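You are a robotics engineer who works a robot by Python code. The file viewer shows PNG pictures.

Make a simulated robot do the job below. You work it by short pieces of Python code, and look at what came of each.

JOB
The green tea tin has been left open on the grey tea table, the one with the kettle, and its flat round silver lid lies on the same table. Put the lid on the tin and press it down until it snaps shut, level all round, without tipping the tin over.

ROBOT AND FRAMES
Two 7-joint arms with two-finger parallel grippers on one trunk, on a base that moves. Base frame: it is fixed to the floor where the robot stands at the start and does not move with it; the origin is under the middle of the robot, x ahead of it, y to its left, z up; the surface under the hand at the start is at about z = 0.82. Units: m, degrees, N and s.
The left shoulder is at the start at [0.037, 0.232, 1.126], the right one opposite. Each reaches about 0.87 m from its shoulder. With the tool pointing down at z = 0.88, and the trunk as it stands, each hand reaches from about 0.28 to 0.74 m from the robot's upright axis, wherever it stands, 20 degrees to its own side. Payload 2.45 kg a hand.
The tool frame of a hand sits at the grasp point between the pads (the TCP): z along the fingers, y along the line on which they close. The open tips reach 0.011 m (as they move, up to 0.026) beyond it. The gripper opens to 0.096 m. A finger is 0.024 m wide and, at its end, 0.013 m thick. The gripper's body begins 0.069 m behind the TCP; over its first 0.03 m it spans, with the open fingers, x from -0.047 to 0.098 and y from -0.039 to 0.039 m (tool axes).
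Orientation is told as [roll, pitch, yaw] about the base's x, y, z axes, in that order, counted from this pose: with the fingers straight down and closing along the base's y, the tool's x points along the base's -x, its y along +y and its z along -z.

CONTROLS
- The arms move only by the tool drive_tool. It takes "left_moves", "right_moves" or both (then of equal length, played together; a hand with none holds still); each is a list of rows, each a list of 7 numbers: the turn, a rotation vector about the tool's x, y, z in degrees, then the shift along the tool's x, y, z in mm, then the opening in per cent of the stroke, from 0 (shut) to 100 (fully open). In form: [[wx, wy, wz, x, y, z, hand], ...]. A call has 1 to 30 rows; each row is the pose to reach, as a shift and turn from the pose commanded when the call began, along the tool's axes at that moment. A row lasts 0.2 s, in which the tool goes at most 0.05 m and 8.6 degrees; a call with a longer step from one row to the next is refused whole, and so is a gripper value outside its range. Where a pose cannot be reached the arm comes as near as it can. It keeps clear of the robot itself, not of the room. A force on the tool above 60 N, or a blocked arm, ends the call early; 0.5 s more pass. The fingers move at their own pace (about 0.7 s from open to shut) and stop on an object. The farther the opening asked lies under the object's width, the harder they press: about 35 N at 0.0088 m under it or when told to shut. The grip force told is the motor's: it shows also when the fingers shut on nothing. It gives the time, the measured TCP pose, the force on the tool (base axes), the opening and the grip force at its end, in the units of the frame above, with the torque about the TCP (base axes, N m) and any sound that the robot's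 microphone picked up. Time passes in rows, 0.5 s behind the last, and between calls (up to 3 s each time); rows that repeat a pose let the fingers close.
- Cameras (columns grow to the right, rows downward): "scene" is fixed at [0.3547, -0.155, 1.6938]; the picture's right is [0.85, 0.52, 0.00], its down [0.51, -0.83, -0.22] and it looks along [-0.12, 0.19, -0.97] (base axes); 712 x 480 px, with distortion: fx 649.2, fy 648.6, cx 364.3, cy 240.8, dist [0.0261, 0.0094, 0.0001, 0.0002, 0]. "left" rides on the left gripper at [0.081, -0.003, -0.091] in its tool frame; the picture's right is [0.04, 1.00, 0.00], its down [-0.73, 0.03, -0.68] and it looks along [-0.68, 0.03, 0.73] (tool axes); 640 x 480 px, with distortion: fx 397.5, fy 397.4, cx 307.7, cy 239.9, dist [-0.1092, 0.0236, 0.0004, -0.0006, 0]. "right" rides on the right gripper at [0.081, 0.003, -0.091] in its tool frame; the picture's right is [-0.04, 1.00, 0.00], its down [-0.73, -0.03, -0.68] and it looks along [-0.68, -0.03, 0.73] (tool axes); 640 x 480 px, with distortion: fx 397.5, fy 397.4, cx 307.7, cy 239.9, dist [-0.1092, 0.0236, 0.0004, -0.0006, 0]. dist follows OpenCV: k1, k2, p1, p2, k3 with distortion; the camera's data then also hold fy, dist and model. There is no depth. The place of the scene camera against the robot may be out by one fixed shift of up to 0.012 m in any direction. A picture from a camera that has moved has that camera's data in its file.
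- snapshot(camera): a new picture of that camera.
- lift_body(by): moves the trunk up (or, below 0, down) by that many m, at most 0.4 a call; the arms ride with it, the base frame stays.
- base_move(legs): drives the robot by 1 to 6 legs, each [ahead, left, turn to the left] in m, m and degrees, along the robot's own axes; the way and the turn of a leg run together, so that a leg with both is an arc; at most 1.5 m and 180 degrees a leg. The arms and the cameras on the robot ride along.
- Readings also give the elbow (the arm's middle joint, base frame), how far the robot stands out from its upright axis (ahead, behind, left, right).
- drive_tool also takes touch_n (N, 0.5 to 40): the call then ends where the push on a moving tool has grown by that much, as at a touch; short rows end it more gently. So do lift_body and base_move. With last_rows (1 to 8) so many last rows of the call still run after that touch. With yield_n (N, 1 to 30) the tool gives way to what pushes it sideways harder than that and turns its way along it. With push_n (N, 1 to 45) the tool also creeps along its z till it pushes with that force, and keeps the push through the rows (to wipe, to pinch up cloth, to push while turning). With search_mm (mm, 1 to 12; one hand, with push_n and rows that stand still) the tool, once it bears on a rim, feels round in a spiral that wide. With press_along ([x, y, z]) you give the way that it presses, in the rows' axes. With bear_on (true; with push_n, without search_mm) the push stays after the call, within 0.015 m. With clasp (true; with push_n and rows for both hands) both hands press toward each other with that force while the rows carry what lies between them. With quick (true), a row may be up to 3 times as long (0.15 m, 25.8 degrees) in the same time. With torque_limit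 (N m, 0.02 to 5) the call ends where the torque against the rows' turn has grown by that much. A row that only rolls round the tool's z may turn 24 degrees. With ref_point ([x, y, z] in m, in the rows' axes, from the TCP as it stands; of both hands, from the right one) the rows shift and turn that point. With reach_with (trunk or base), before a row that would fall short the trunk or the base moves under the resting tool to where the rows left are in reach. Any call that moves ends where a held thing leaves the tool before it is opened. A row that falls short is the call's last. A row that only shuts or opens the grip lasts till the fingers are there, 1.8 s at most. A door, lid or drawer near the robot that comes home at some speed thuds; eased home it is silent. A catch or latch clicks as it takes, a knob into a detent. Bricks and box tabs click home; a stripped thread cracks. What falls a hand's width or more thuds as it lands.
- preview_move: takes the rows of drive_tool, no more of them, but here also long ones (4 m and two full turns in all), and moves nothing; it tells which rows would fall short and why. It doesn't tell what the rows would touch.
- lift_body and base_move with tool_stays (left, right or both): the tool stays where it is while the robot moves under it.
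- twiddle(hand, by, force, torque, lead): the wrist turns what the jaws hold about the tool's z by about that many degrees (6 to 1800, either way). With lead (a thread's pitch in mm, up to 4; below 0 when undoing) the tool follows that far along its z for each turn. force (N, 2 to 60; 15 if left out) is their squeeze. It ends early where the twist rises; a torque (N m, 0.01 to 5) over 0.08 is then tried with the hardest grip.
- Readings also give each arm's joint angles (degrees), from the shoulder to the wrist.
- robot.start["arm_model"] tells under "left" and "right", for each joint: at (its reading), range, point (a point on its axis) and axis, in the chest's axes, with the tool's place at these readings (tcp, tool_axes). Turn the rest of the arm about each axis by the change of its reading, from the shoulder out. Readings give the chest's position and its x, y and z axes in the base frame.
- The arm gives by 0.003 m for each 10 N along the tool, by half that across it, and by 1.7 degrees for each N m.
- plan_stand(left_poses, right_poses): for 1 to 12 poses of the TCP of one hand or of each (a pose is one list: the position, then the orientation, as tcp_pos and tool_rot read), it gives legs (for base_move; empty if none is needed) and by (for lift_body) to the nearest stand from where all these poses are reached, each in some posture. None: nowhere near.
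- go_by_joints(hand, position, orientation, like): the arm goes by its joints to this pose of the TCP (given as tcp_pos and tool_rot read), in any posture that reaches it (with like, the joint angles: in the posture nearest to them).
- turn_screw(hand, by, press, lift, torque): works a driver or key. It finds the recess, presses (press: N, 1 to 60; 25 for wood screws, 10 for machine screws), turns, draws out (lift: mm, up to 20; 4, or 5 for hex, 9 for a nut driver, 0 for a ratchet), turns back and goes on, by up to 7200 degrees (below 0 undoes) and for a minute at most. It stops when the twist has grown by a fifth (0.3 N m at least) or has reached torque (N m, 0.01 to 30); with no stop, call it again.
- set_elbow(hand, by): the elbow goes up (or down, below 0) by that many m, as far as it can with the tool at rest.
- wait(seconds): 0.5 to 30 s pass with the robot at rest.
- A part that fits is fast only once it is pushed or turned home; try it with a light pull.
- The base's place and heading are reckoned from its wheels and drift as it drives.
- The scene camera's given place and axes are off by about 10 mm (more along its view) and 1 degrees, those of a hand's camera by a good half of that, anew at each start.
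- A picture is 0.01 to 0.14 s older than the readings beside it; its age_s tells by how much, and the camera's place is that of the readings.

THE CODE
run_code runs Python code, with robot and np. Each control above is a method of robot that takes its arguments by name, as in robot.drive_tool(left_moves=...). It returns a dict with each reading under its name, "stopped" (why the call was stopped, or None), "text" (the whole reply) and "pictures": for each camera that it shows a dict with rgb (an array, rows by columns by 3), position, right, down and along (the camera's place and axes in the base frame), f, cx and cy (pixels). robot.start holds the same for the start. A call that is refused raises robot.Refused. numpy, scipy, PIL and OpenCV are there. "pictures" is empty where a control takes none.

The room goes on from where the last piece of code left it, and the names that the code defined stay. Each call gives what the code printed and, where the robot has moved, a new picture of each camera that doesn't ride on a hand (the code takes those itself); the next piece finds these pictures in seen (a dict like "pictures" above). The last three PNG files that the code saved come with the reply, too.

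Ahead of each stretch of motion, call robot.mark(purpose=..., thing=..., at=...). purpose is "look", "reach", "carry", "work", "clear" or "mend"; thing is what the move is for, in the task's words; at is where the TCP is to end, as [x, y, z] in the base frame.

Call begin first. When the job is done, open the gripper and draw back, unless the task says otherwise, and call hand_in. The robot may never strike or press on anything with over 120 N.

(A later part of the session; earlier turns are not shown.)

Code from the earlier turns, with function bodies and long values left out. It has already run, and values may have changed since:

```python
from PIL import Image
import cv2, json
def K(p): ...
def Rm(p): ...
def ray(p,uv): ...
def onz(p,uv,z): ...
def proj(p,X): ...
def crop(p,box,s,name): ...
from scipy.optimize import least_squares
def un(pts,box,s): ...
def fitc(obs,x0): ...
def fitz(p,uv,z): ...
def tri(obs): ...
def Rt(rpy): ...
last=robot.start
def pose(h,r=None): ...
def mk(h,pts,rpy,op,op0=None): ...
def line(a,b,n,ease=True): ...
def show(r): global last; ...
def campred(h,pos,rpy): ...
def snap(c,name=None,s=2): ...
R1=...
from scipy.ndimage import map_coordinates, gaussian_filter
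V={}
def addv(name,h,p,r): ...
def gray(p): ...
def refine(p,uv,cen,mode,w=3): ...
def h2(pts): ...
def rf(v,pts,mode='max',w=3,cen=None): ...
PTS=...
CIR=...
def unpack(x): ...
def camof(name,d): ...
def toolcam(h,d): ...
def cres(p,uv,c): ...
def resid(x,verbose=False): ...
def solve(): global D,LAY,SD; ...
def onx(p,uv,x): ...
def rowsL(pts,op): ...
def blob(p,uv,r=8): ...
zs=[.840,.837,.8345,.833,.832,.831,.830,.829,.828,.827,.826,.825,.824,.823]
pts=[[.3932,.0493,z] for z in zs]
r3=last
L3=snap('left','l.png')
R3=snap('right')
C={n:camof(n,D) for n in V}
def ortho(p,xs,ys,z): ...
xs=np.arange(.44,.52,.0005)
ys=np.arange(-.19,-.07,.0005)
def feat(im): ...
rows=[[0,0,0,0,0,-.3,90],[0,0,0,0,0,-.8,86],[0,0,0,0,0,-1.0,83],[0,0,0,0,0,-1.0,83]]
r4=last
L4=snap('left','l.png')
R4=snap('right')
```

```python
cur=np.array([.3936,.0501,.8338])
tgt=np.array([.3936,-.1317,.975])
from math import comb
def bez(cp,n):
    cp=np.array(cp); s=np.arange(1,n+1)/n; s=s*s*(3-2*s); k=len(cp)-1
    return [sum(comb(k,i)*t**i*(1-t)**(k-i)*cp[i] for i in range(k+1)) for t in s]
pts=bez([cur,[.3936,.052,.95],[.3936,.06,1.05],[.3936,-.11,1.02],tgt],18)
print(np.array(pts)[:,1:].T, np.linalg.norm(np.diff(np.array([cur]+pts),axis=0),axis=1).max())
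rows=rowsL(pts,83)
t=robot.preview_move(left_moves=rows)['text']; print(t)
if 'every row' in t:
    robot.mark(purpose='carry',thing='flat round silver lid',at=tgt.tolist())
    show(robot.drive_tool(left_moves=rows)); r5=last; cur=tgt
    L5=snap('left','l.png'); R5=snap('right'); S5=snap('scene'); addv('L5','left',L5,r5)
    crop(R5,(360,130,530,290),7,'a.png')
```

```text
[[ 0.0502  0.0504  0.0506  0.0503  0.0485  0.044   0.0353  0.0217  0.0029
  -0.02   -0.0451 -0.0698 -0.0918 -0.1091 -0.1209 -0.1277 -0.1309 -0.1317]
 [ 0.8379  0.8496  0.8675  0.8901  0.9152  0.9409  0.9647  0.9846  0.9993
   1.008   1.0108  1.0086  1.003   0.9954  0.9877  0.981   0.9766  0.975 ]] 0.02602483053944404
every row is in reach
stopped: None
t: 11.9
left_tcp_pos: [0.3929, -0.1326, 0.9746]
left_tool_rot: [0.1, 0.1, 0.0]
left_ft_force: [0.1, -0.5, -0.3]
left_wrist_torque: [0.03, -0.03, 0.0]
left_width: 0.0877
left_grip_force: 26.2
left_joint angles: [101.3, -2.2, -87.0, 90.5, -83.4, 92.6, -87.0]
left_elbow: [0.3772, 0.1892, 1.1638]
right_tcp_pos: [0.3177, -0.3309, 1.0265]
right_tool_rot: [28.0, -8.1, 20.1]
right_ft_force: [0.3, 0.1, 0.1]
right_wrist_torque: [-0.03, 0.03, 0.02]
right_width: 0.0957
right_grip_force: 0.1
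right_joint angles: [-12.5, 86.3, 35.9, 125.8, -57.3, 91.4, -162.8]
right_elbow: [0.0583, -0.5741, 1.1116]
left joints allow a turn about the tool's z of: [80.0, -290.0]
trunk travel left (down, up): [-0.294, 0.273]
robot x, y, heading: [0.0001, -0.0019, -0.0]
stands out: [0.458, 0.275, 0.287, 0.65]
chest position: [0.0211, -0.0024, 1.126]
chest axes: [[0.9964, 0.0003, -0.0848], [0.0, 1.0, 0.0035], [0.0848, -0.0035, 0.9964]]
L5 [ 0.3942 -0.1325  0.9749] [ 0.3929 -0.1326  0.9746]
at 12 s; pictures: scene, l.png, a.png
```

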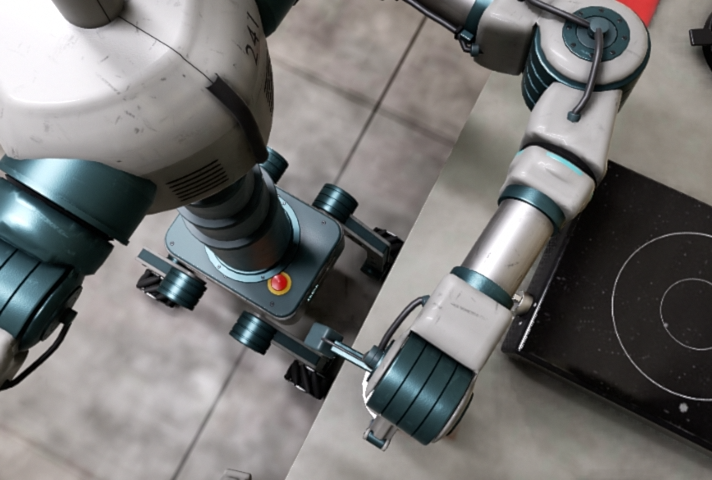

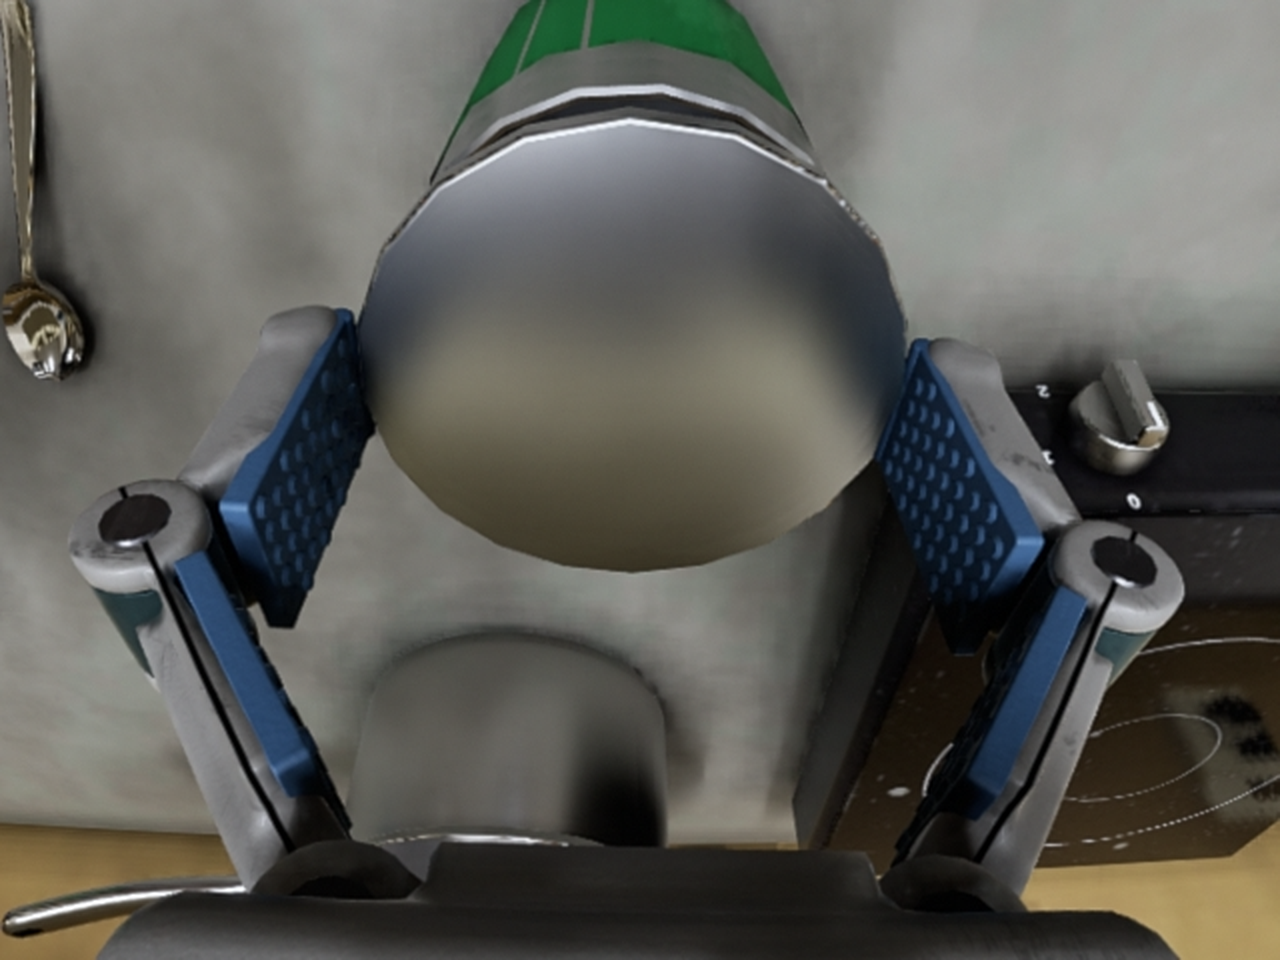

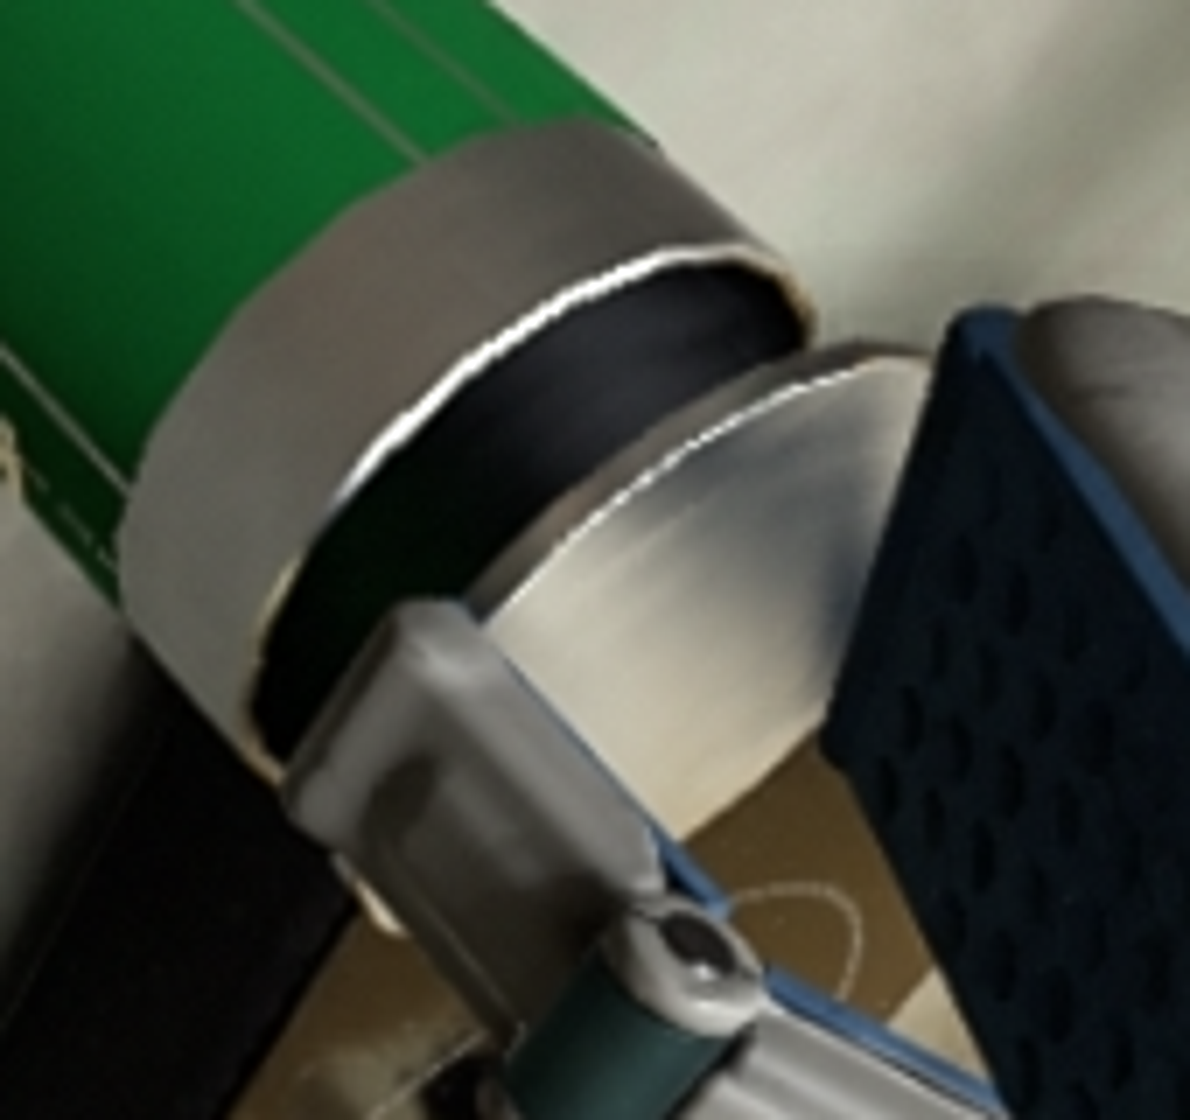

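```python
crop(L5,(205,10,425,110),7,'b.png')
V.pop('L4',None)
addv('R5','right',R5,r5)
PTS['m0']['L5']=blob(L5,h2([(1133,501)])[0],5); PTS['m2']['L5']=blob(L5,h2([(1043,391)])[0],5); PTS['s1']['L5']=blob(L5,h2([(899,791)])[0],7)
CIR['rim']['L5']=rf('L5',h2([(478,143),(505,120),(540,105),(575,93),(620,90),(665,89),(705,101),(745,115),(780,141)]),'max',w=4,cen=(315,150))
CIR['rim']['L5']=h2([(478,143),(505,120.5),(540,106),(575,93),(620,91),(665,89.5),(705,102),(745,115.5),(780,141)])
CIR['ri']['L5']=rf('L5',h2([(1120,725),(1180,714),(1220,735),(1190,772),(1120,797)]),cen=(560,379))
CIR['rim']['R5']=un([(250,700),(265,630),(310,545),(375,455),(460,375),(550,310),(640,268),(715,255),(770,268),(803,310)],(360,130),7)
PTS['m0'].pop('R5',None)
CIR['base']['R5']=CIR['base']['R1']+ (cv2.phaseCorrelate(gray(R1)[80:170,300:420],gray(R5)[80:170,300:420])[0])
solve(); C={n:camof(n,D) for n in V}
lidL=h2([(630,119),(736,134),(823,179),(881,246),(907,323),(900,397),(871,463),(823,512),(765,546),(700,565),(635,572),(565,566),(500,545),(442,508),(394,458),(364,395),(359,328),(381,254),(439,187),(524,140)])
lidR=un([(500,610),(560,545),(620,492),(690,445),(760,405),(830,375),(890,360),(790,752),(740,795),(690,832)],(360,130),7)
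s=least_squares(lambda c:np.r_[cres(C['L5'],lidL,[*c,D['lid'][3]]),cres(C['R5'],lidR,[*c,D['lid'][3]])],[.39,-.13,.96],x_scale=.001); print('lid',s.x,np.std(s.fun))
for n,uv in [('L5',lidL),('R5',lidR)]:
    print(n,least_squares(lambda c:cres(C[n],uv,[*c,D['lid'][3]]),[.39,-.13,.96],x_scale=.001).x)
print('tool',V['L5']['t']+D['eL5'][:3],'rim',D['rim'])
```

```text
R5 [ 0.3167 -0.3302  1.0272] [ 0.3177 -0.3309  1.0265]
padleft 0.42; padright 0.19; m0L0 0.09; m0L1 0.03; m0R0 0.04; m0S 0.06; m0R1 0.13; m0L5 0.06; m1L0 0.02; m1L1 0.06; m1R0 0.1; m1S 0.18; m1L2 0.01; m2L1 0.19; m2R0 0.09; m2S 0.07; m2L2 0.16; m2L3 0.18; m2L5 0.17; m3L0 0.16; m3L1 0.33; m3L2 0.16; s1L0 0.08; s1S 0.08; s1R1 0.04; s1L5 0.09; s2L0 0.09; s2S 0.1; s3L0 0.05; s3R1 0.07; lidS 0.3; lidR0 0.09; lidL1 0.44; lidR1 0.25; lidL0 0.16; lidL2 0.41; lidL3 0.39; rimS 0.34; rimR0 0.23; rimR1 0.35; rimL5 0.77; rimR5 0.31; roS 0.13; roL0 0.15; roL1 0.14; roR1 0.13; roR0 0.11; riS 0.15; riL0 0.12; riL1 0.16; riL5 0.2; baseR1 0.29; baseL1 0.58; baseR5 0.29; 
mscene [ 0.0036 -0.0079 -0.0063 -0.0132 -0.0001  0.0074] [0.0031 0.0036 0.0027 0.0046 0.004  0.0022]
mleft [-0.0044 -0.0024  0.0018 -0.0099  0.0058  0.013 ] [0.0003 0.0003 0.0003 0.0016 0.0021 0.0021]
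mright [-0.0049 -0.0058  0.0077 -0.005  -0.0006 -0.0065] [0.0003 0.0003 0.0003 0.0016 0.0021 0.0019]
pad [ 0.0123  0.0115 -0.031   0.0014] [0.0001 0.0001 0.0002 0.0002]
lid [0.3933 0.0492 0.8226 0.0431] [0.0006 0.0003 0.0007 0.0001]
rim [ 0.3936 -0.132   0.9384  0.0406] [0.0005 0.0003 0.0006 0.0001]
base [ 0.3933 -0.1317  0.8191  0.0415] [0.0006 0.0004 0.0011 0.0007]
ro [0.663  0.1379 0.8825 0.1031] [0.0011 0.0007 0.0009 0.0003]
ri [0.6631 0.1379 0.8826 0.0436] [0.0011 0.0008 0.0009 0.0003]
m0 [0.4878 0.0461 0.8794] [0.0007 0.0004 0.0008]
m1 [0.4856 0.0201 0.8614] [0.0008 0.0004 0.0008]
m2 [0.4784 0.0278 0.8319] [0.0008 0.0004 0.0008]
m3 [0.4763 0.0589 0.8281] [0.001  0.0004 0.001 ]
s1 [0.6955 0.0262 0.8825] [0.0012 0.0008 0.0011]
s2 [0.6369 0.1056 0.882 ] [0.0015 0.0008 0.0019]
s3 [0.724  0.1086 0.8827] [0.0018 0.0011 0.0015]
eL0 [-0.0002 -0.0001  0.0002 -0.     -0.0001  0.    ] [0.0008 0.0004 0.0008 0.0013 0.0014 0.0013]
eL1 [ 0.0002  0.0001 -0.0003 -0.0004  0.0003  0.0007] [0.0006 0.0003 0.0006 0.0014 0.0014 0.0012]
eR0 [-0.0003  0.0002  0.0001  0.0006 -0.0005  0.0001] [0.0007 0.0004 0.0008 0.0013 0.0014 0.0013]
eR1 [-0.0002 -0.0002  0.0001 -0.0005  0.0001 -0.    ] [0.0007 0.0004 0.0007 0.0013 0.0013 0.0013]
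eL2 [ 0.001  -0.0002  0.0002 -0.0002 -0.0004  0.0002] [0.0006 0.0003 0.0006 0.0014 0.0014 0.0013]
eL3 [ 0.     -0.0003 -0.0003  0.0002 -0.0002 -0.0001] [0.0006 0.0003 0.0006 0.0014 0.0014 0.0014]
eL5 [-0.0004  0.0008  0.0003  0.0001  0.0002 -0.0006] [0.0005 0.0004 0.0008 0.0014 0.0014 0.0013]
eR5 [-0.0002 -0.0002 -0.0002 -0.0003  0.0001 -0.    ] [0.0007 0.0005 0.0008 0.0014 0.0014 0.0015]
lid [ 0.3927 -0.1315  0.9627] 0.5770461079621921
L5 [ 0.3926 -0.1315  0.963 ]
R5 [ 0.3919 -0.1336  0.9631]
tool [ 0.3932 -0.1318  0.975 ] rim [ 0.3936 -0.132   0.9384  0.0406]
at 12 s; pictures: b.png
```

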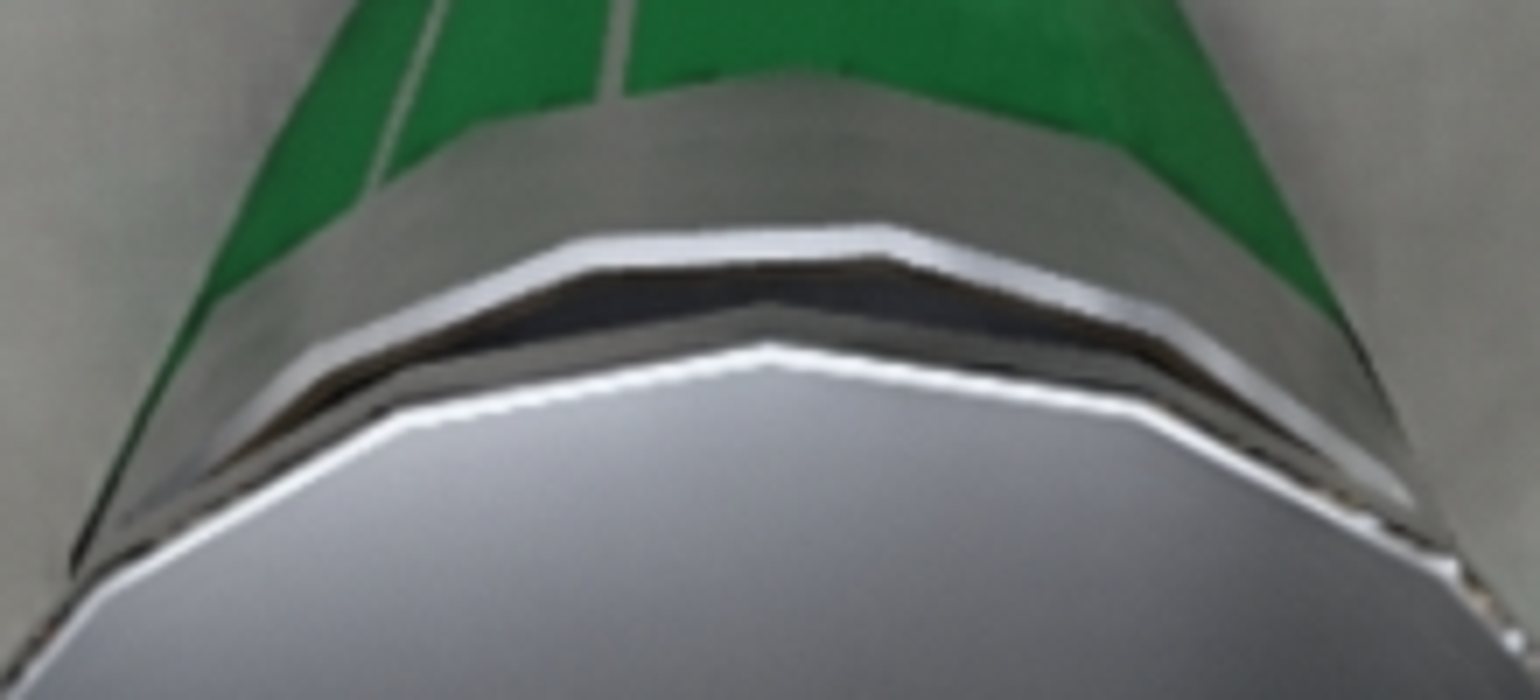

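```python
cur=V['L5']['t']+D['eL5'][:3]
xy=cur[:2]+[.0008,-.0003]
zs=[.971,.966,.962,.959,.9575,.956,.955,.954,.953,.952,.951,.950,.949]
robot.mark(purpose='carry',thing='flat round silver lid',at=[*map(float,xy),.955])
show(robot.drive_tool(left_moves=rowsL([[*xy,z] for z in zs],83),touch_n=3)); r6=last
L6=snap('left','l.png'); R6=snap('right'); addv('L6','left',L6,r6)
crop(R6,(360,130,530,290),7,'a.png')
```

```text
stopped: stopped in row 8 (left hand): the force on the tool changed by as much as was asked; the commanded pose now lies on the row's line, as far along as the tool got
t: 13.9
left_tcp_pos: [0.395, -0.1332, 0.9561]
left_tool_rot: [0.1, 0.1, 0.0]
left_ft_force: [1.1, 0.6, 1.8]
left_wrist_torque: [-0.01, 0.02, -0.03]
left_width: 0.0877
left_grip_force: 26.8
left_joint angles: [99.8, -2.2, -88.5, 90.8, -85.0, 91.2, -86.9]
left_elbow: [0.3765, 0.1904, 1.1567]
right_tcp_pos: [0.3176, -0.3308, 1.0265]
right_tool_rot: [28.0, -8.1, 20.1]
right_ft_force: [0.1, 1.2, -0.1]
right_wrist_torque: [-0.01, 0.02, 0.0]
right_width: 0.0957
right_grip_force: 0.1
right_joint angles: [-12.5, 86.3, 35.9, 125.8, -57.3, 91.4, -162.8]
right_elbow: [0.0583, -0.5741, 1.1116]
left joints allow a turn about the tool's z of: [80.0, -260.0]
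trunk travel left (down, up): [-0.294, 0.273]
robot x, y, heading: [0.0001, -0.0019, -0.0]
stands out: [0.458, 0.275, 0.287, 0.65]
chest position: [0.021, -0.0023, 1.1261]
chest axes: [[0.9964, 0.0003, -0.0846], [0.0, 1.0, 0.0033], [0.0847, -0.0033, 0.9964]]
stopped in row 8 (left hand): the force on the tool changed by as much as was asked; the commanded pose now lies on the row's line, as far along as the tool got
L6 [ 0.3946 -0.132   0.9566] [ 0.395  -0.1332  0.9561]
at 14 s; pictures: scene, l.png, a.png
```

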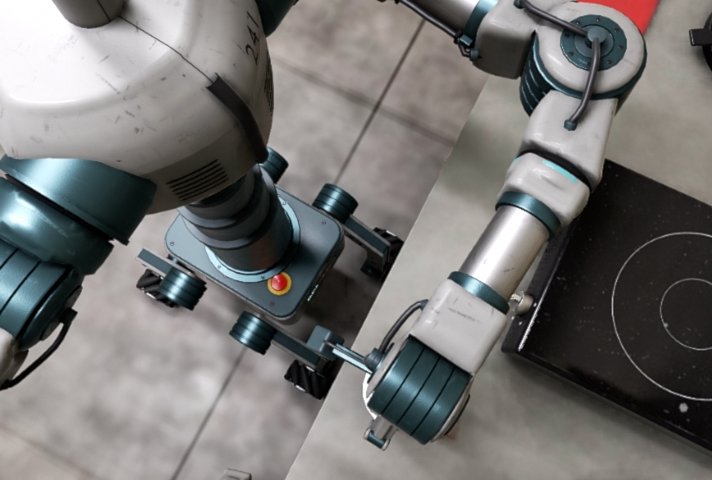

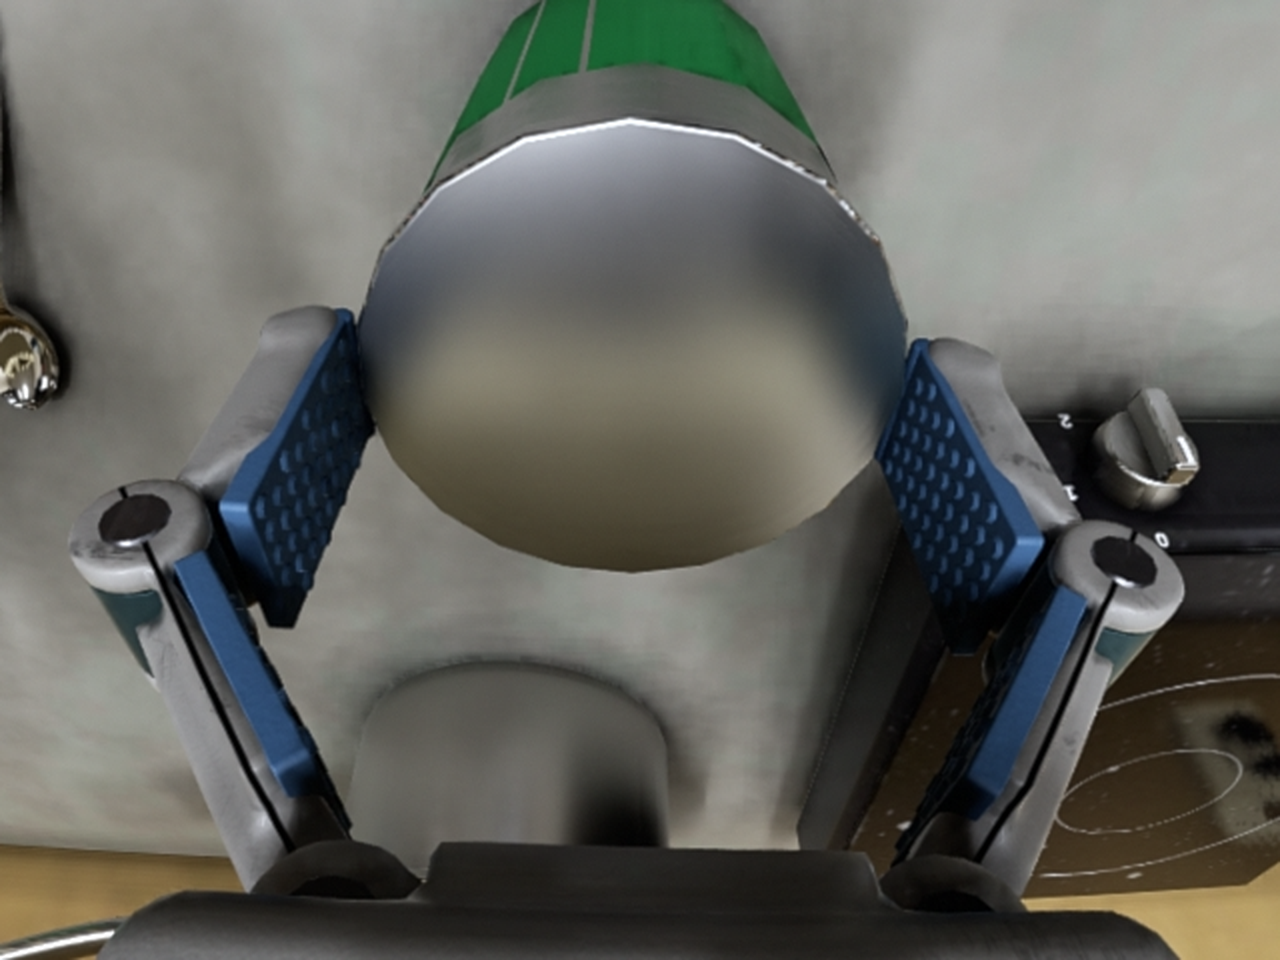

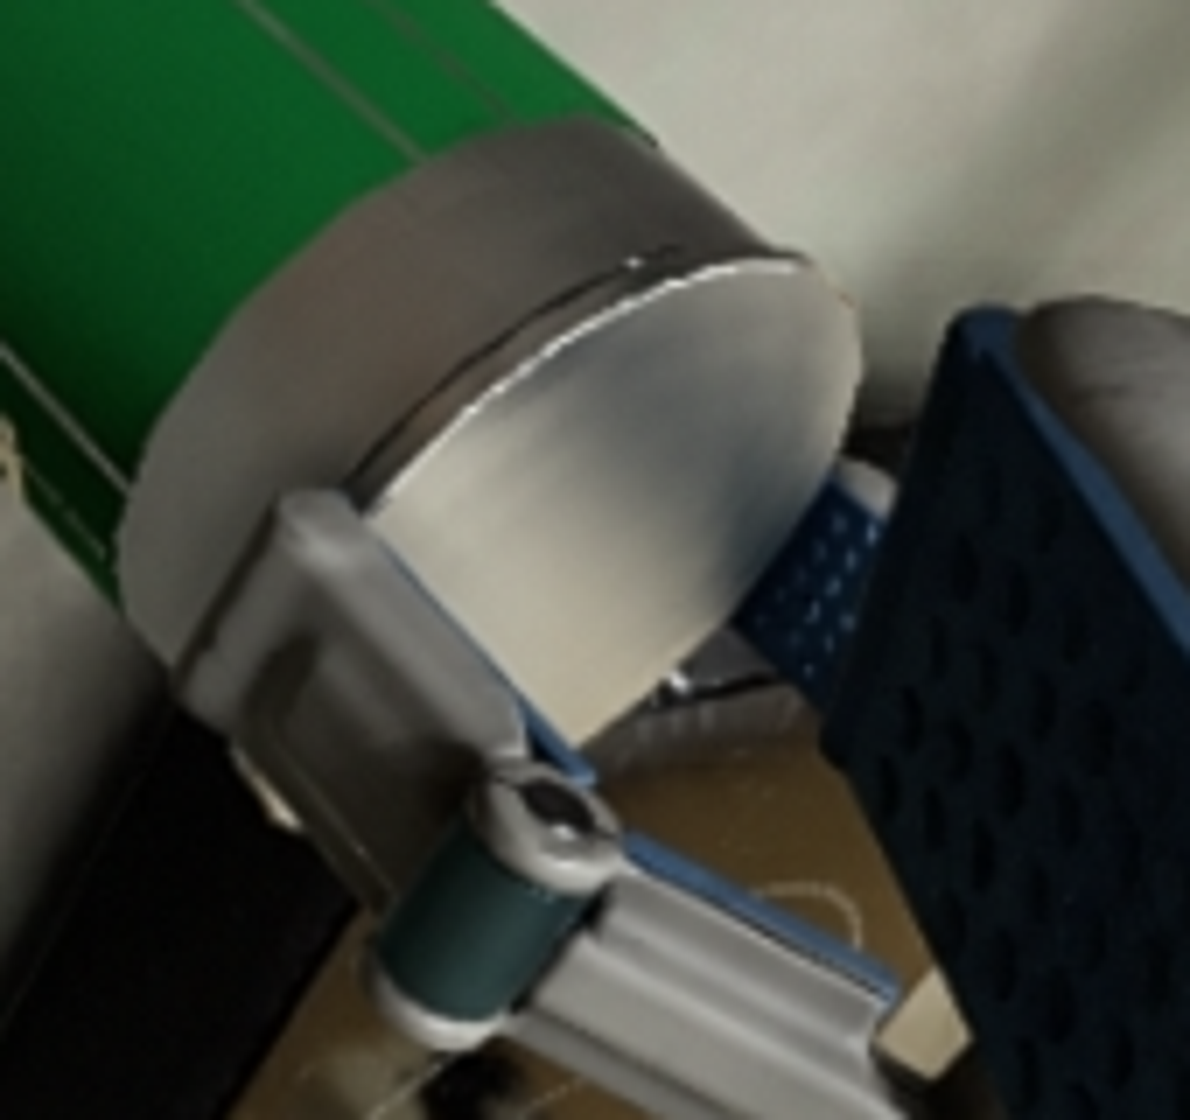

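```python
PTS['m0']['L6']=blob(L6,h2([(1162,540)])[0],4); PTS['m2']['L6']=blob(L6,h2([(1065,421)])[0],5)
CIR['ri']['L6']=rf('L6',h2([(1075,787),(1130,761),(1195,750),(1240,768),(1205,806),(1130,830),(1075,830)]),cen=(575,396))
CIR['ro']['L6']=rf('L6',h2([(1110,704),(1170,685),(1230,676),(1060,874),(1140,865),(1220,836)]),cen=(575,396))
solve(); C={n:camof(n,D) for n in V}
lidR6=un([(385,500),(470,410),(550,348),(630,302),(700,275),(770,264),(820,280),(858,330),(850,420),(790,550),(720,632),(600,730)],(360,130),7)
for n,uv in [('L6',lidL),('R5',lidR6)]:
    print(n,least_squares(lambda c:cres(C[n],uv,[*c,D['lid'][3]]),[.39,-.13,.96],x_scale=.001).x)
s=least_squares(lambda c:np.r_[cres(C['L6'],lidL,[*c,D['lid'][3]]),cres(C['R5'],lidR6,[*c,D['lid'][3]])],[.39,-.13,.96],x_scale=.001); print('lid',s.x,np.std(s.fun))
print('tool',V['L6']['t']+D['eL6'][:3],'rim',D['rim'])
```

```text
padleft 0.41; padright 0.19; m0L0 0.08; m0L1 0.01; m0R0 0.01; m0S 0.09; m0R1 0.16; m0L5 0.09; m0L6 0.15; m1L0 0.02; m1L1 0.06; m1R0 0.1; m1S 0.18; m1L2 0.01; m2L1 0.19; m2R0 0.1; m2S 0.07; m2L2 0.16; m2L3 0.18; m2L5 0.16; m2L6 0.07; m3L0 0.16; m3L1 0.32; m3L2 0.16; s1L0 0.08; s1S 0.08; s1R1 0.05; s1L5 0.1; s2L0 0.09; s2S 0.1; s3L0 0.05; s3R1 0.07; lidS 0.3; lidR0 0.09; lidL1 0.44; lidR1 0.25; lidL0 0.17; lidL2 0.41; lidL3 0.38; rimS 0.34; rimR0 0.23; rimR1 0.35; rimL5 0.77; rimR5 0.32; roS 0.13; roL0 0.15; roL1 0.14; roR1 0.13; roR0 0.13; roL6 0.09; riS 0.16; riL0 0.12; riL1 0.16; riL5 0.2; riL6 0.18; baseR1 0.29; baseL1 0.58; baseR5 0.29; 
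mscene [ 0.0036 -0.0079 -0.0061 -0.0131  0.0001  0.0074] [0.0031 0.0036 0.0027 0.0046 0.0039 0.0022]
mleft [-0.0044 -0.0025  0.0018 -0.0097  0.0058  0.0132] [0.0003 0.0003 0.0003 0.0015 0.0019 0.0021]
mright [-0.0049 -0.0058  0.0077 -0.0051 -0.0005 -0.0066] [0.0003 0.0003 0.0003 0.0016 0.0021 0.0019]
pad [ 0.0123  0.0115 -0.031   0.0014] [0.0001 0.0001 0.0002 0.0002]
lid [0.3934 0.0492 0.8225 0.0432] [0.0006 0.0003 0.0007 0.0001]
rim [ 0.3937 -0.132   0.9384  0.0406] [0.0005 0.0003 0.0006 0.0001]
base [ 0.3934 -0.1318  0.8191  0.0416] [0.0006 0.0003 0.0011 0.0007]
ro [0.6632 0.1379 0.8825 0.1031] [0.0011 0.0007 0.0008 0.0003]
ri [0.6633 0.1379 0.8826 0.0437] [0.0011 0.0007 0.0008 0.0002]
m0 [0.488  0.0461 0.8793] [0.0007 0.0004 0.0007]
m1 [0.4858 0.0201 0.8613] [0.0007 0.0004 0.0007]
m2 [0.4785 0.0278 0.8318] [0.0007 0.0004 0.0007]
m3 [0.4764 0.0589 0.828 ] [0.001  0.0004 0.0009]
s1 [0.6957 0.0262 0.8825] [0.0012 0.0008 0.001 ]
s2 [0.6371 0.1057 0.8819] [0.0014 0.0008 0.0019]
s3 [0.7243 0.1087 0.8827] [0.0018 0.0011 0.0014]
eL0 [-0.0002 -0.0001  0.0003 -0.0001 -0.0002 -0.    ] [0.0007 0.0004 0.0008 0.0013 0.0014 0.0013]
eL1 [ 0.0003  0.0001 -0.0003 -0.0004  0.0003  0.0007] [0.0005 0.0003 0.0006 0.0014 0.0014 0.0012]
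eR0 [-0.0002  0.0002  0.0001  0.0006 -0.0005  0.0001] [0.0007 0.0004 0.0008 0.0013 0.0014 0.0013]
eR1 [-0.0001 -0.0002  0.0001 -0.0005  0.0001 -0.    ] [0.0007 0.0004 0.0007 0.0013 0.0013 0.0013]
eL2 [ 0.0011 -0.0002  0.0001 -0.0002 -0.0004  0.0002] [0.0006 0.0003 0.0005 0.0014 0.0014 0.0013]
eL3 [ 0.0001 -0.0003 -0.0004  0.0002 -0.0002 -0.0001] [0.0006 0.0003 0.0006 0.0014 0.0014 0.0014]
eL5 [-0.0003  0.0008  0.0003  0.0001  0.0001 -0.0007] [0.0005 0.0003 0.0007 0.0014 0.0013 0.0013]
eR5 [-0.0002 -0.0002 -0.0002 -0.0003  0.0001 -0.0001] [0.0007 0.0005 0.0008 0.0014 0.0014 0.0015]
eL6 [-0.0006  0.0001  0.      0.      0.0001  0.0003] [0.0007 0.0004 0.0007 0.0014 0.0013 0.0013]
L6 [ 0.3937 -0.1322  0.9444]
R5 [ 0.3923 -0.1359  0.9461]
lid [ 0.3937 -0.1322  0.9443] 0.505300785959201
tool [ 0.3942 -0.1324  0.9564] rim [ 0.3937 -0.132   0.9384  0.0406]
at 14 s; pictures: none, as the robot has not moved
```

```python
robot.mark(purpose='work',thing='flat round silver lid',at=[.3942,-.1324,.954])
show(robot.drive_tool(left_moves=[[0,0,0,0,0,0,83]]*7,push_n=28)); r7=last
L7=snap('left','l.png'); R7=snap('right')
print(L7['position']-L6['position'])
crop(R7,(360,130,530,290),7,'a.png')
```

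```text
stopped: None
t: 15.9
left_tcp_pos: [0.3945, -0.1328, 0.9453]
left_tool_rot: [0.0, -0.1, -0.2]
left_ft_force: [-1.1, 2.3, 16.4]
left_mean force: [1.0, 2.23, 17.26]
left_wrist_torque: [0.1, -0.01, -0.16]
left_width: 0.0871
left_grip_force: 21.4
left_joint angles: [98.8, -2.4, -89.4, 90.7, -86.1, 90.3, -87.1]
left_elbow: [0.377, 0.1873, 1.1516]
right_tcp_pos: [0.3168, -0.3306, 1.028]
right_tool_rot: [27.9, -8.1, 20.1]
right_ft_force: [0.5, 1.2, -0.1]
right_mean force: [-0.08, 0.05, 0.03]
right_wrist_torque: [0.0, -0.01, -0.01]
right_width: 0.0957
right_grip_force: 0.0
right_joint angles: [-12.6, 86.3, 35.8, 125.6, -57.4, 91.4, -163.1]
right_elbow: [0.0583, -0.5741, 1.1116]
left joints allow a turn about the tool's z of: [80.0, -260.0]
trunk travel left (down, up): [-0.294, 0.273]
robot x, y, heading: [0.0001, -0.0019, -0.0]
stands out: [0.457, 0.275, 0.288, 0.648]
chest position: [0.0191, -0.0029, 1.1254]
chest axes: [[0.9965, 0.0002, -0.0832], [0.0, 1.0, 0.002], [0.0832, -0.002, 0.9965]]
heard: snap
[-0.0012 -0.001  -0.0126]
at 16 s; pictures: scene, l.png, a.png
```

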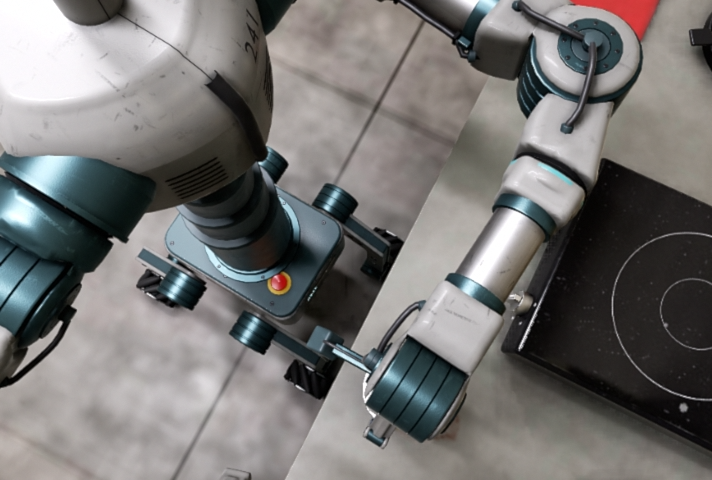

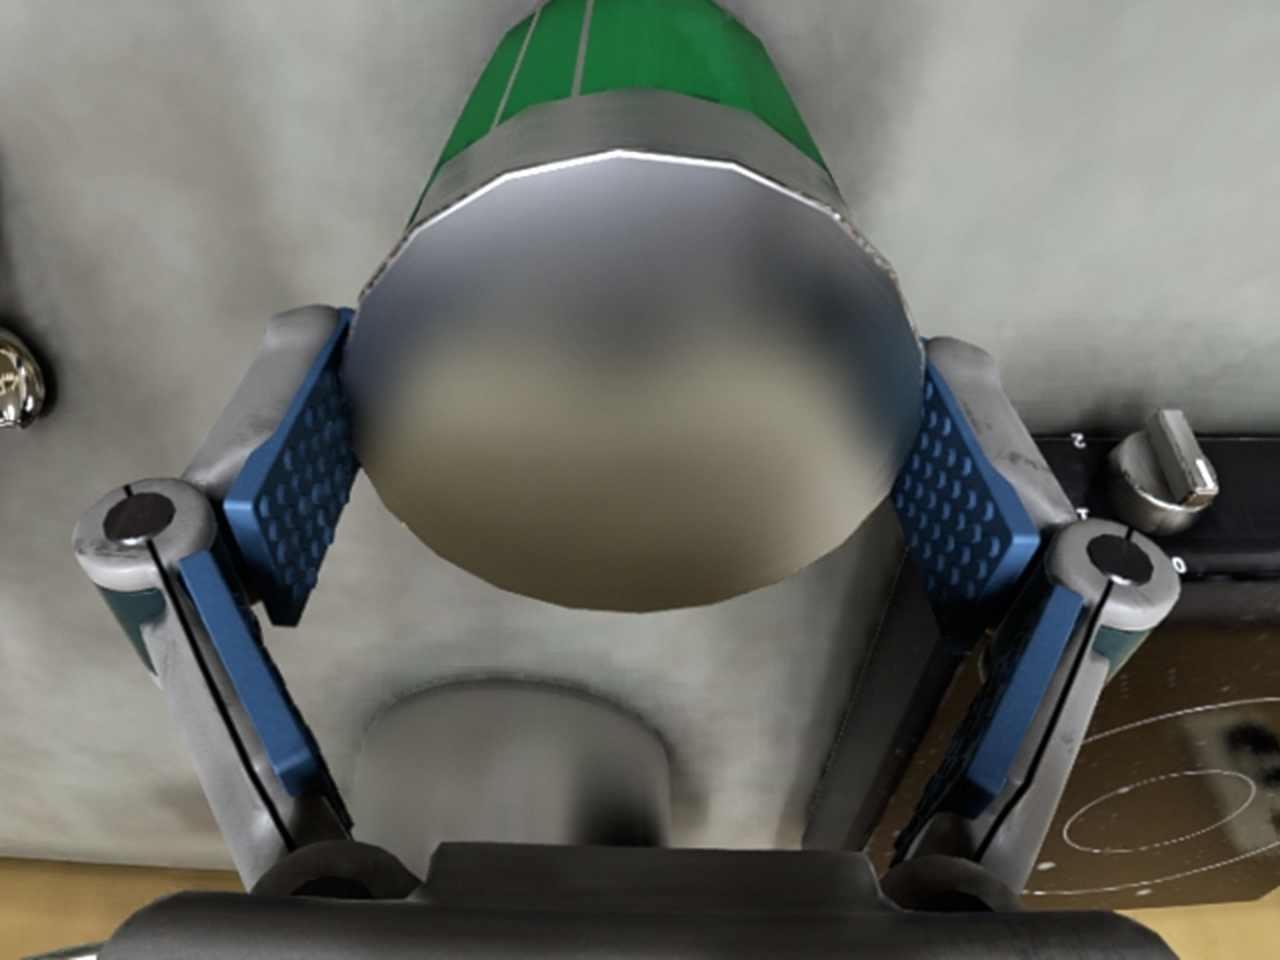

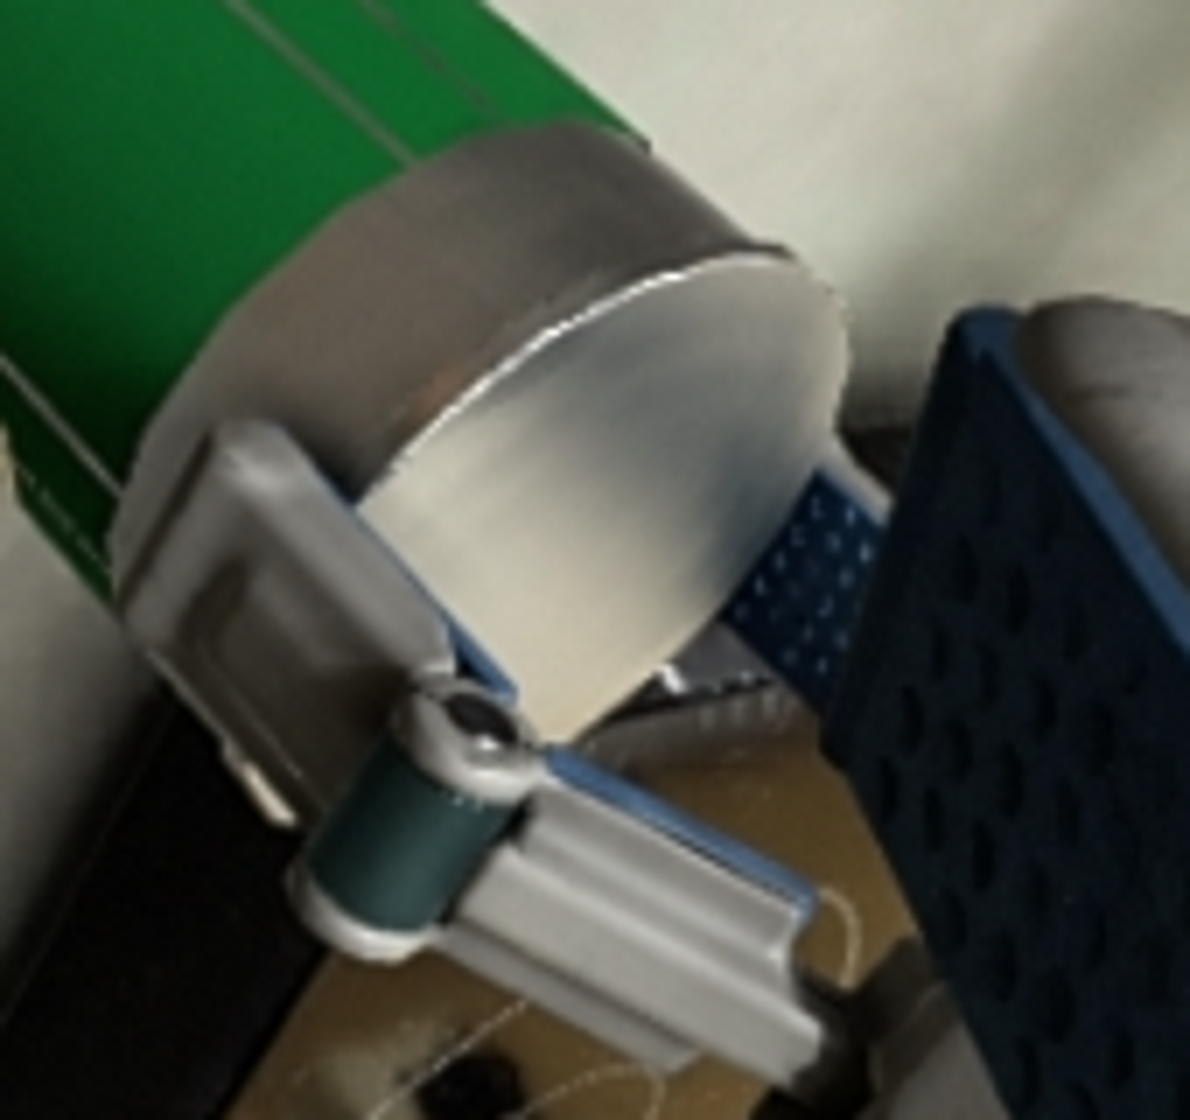

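```python
addv('L7','left',L7,r7); addv('R7','right',R7,r7)
PTS['m2']['L7']=blob(L7,h2([(1078,440)])[0],5); PTS['s3']['L7']=blob(L7,h2([(1046,865)])[0],5)
CIR['ri']['L7']=rf('L7',h2([(1080,810),(1135,783),(1205,771),(1253,790),(1215,826),(1140,850),(1080,850)]),cen=(579,406))
CIR['ro']['L7']=rf('L7',h2([(1100,737),(1170,712),(1240,700),(1060,893),(1140,886),(1220,860)]),cen=(579,406))
def track(a,b,pts,w=15):
    q,st,_=cv2.calcOpticalFlowPyrLK(gray(a).astype(np.uint8),np.clip(gray(b)*gray(a)[:, :300].mean()/gray(b)[:, :300].mean(),0,255).astype(np.uint8),np.float32(pts).reshape(-1,1,2),None,winSize=(w,w),maxLevel=1); return q.reshape(-1,2).astype(float)
for nm,pic in [('R5',R6),('R7',R7)]:
    CIR['base'][nm]=track(R1,pic,CIR['base']['R1'])
for i,uv in enumerate(un([(305,120),(385,98),(660,437),(103,383),(408,718),(30,742)],(310,80),6).tolist()+h2([(362,165),(1002,750)]).tolist()):
    k='t%d'%i; PTS[k]={'R1':np.array(uv),'R5':track(R1,R6,[uv])[0],'R7':track(R1,R7,[uv])[0]}; print(k,PTS[k]['R5']-uv,PTS[k]['R7']-uv); PTS.pop(k)
import io,contextlib
with contextlib.redirect_stdout(io.StringIO()): solve()
C={n:camof(n,D) for n in V}
def tres(p,uv,c,r):
    n=np.array([c[3],c[4],1.]); d=ray(p,uv); o=p['position']; Q=o+d*(((c[:3]-o)@n)/(d@n))[:,None]
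    return (np.linalg.norm(Q-c[:3],axis=1)-r)*1000
lid7=h2([(621,150),(735,162),(830,206),(894,274),(922,355),(919,430),(890,498),(840,550),(780,586),(712,606),(640,612),(568,607),(500,588),(436,553),(383,503),(350,440),(342,368),(361,295),(418,224),(507,173)])
for n,uv in [('L3',CIR['lid']['L3']),('L6',lidL),('L7',lid7)]:
    s=least_squares(lambda c:tres(C[n],uv,c,D['lid'][3]),[.39,C[n]['position'][1],C[n]['position'][2]-.1,0,0],x_scale=.001); print(n,s.x[:3],np.degrees(s.x[3:]),np.std(s.fun))
print('tool',V['L7']['t']+D['eL7'][:3],'rim',D['rim'])
```

```text
L7 [ 0.3937 -0.1331  0.9443] [ 0.3945 -0.1328  0.9453]
R7 [ 0.3138 -0.3299  1.0263] [ 0.3168 -0.3306  1.028 ]
t0 [ 0.0339 -0.0904] [-0.9476  0.3184]
t1 [0.0645 0.0301] [-0.9264  0.3721]
t2 [0.2539 0.1333] [-1.0749  0.4868]
t3 [ 0.1132 -0.0387] [-0.6537  0.3391]
t4 [0.3411 0.0829] [-0.5016  0.8259]
t5 [-5.7591  9.6226] [-6.4852  8.4691]
t6 [0.031  0.4111] [-0.3794  0.6768]
t7 [ 2.3123 -5.2774] [-0.4222 -0.0118]
L3 [0.3934 0.0492 0.8224] [ 0.2817 -0.0887] 0.1289601374401559
L6 [ 0.3938 -0.1324  0.9442] [ 0.177  -0.4689] 0.17756954009388498
L7 [ 0.3933 -0.1326  0.9434] [ 0.1616 -0.9301] 0.26122883238090816
tool [ 0.3937 -0.1326  0.9453] rim [ 0.3936 -0.1321  0.9383  0.0406]
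at 16 s; pictures: none, as the robot has not moved
```

```python
robot.mark(purpose='work',thing='flat round silver lid',at=[.3937,-.1326,.9485])
show(robot.drive_tool(left_moves=[[0,0,0,0,0,-z,83] for z in [2.5,5,6.5,7.5,8.5]])); r8=last
L8=snap('left','l.png'); R8=snap('right')
print(L8['position']-L7['position'])
TP=un([(305,120),(385,98),(660,437),(103,383),(408,718)],(310,80),6).tolist()+h2([(362,165)]).tolist()
print(track(R1,R8,TP)-np.array(TP))
print(proj(C['R5'],[[.37,-.165,.87],[.37,-.165,.873]]))
crop(R8,(300,70,530,290),5,'a.png')
```

```text
stopped: None
t: 17.3
left_tcp_pos: [0.3942, -0.1334, 0.9471]
left_tool_rot: [0.1, -0.1, -0.1]
left_ft_force: [-0.3, -0.8, -0.5]
left_wrist_torque: [0.02, 0.01, -0.01]
left_width: 0.0866
left_grip_force: 19.6
left_joint angles: [99.0, -2.2, -89.2, 91.2, -85.9, 90.4, -86.5]
left_elbow: [0.3795, 0.1915, 1.1529]
right_tcp_pos: [0.3182, -0.3309, 1.0275]
right_tool_rot: [28.0, -8.1, 20.1]
right_ft_force: [-0.4, 0.2, 0.9]
right_wrist_torque: [0.0, 0.0, 0.0]
right_width: 0.0957
right_grip_force: 0.1
right_joint angles: [-12.5, 86.3, 35.9, 125.8, -57.3, 91.4, -162.8]
right_elbow: [0.0583, -0.5741, 1.1116]
left joints allow a turn about the tool's z of: [80.0, -260.0]
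trunk travel left (down, up): [-0.294, 0.273]
robot x, y, heading: [0.0001, -0.0019, -0.0]
stands out: [0.458, 0.275, 0.287, 0.65]
chest position: [0.0209, -0.0036, 1.1256]
chest axes: [[0.9964, 0.0003, -0.0849], [0.0, 1.0, 0.0035], [0.0849, -0.0035, 0.9964]]
[-0.0013  0.0005  0.0026]
[[ 1.017   0.4579]
 [ 0.8791  0.5211]
 [ 1.527   1.1264]
 [ 1.0129  0.7996]
 [ 1.9481  1.9564]
 [ 0.1967 -0.0771]]
[[371.9673 134.4384]
 [374.0037 136.3761]]
at 17 s; pictures: scene, l.png, a.png
```

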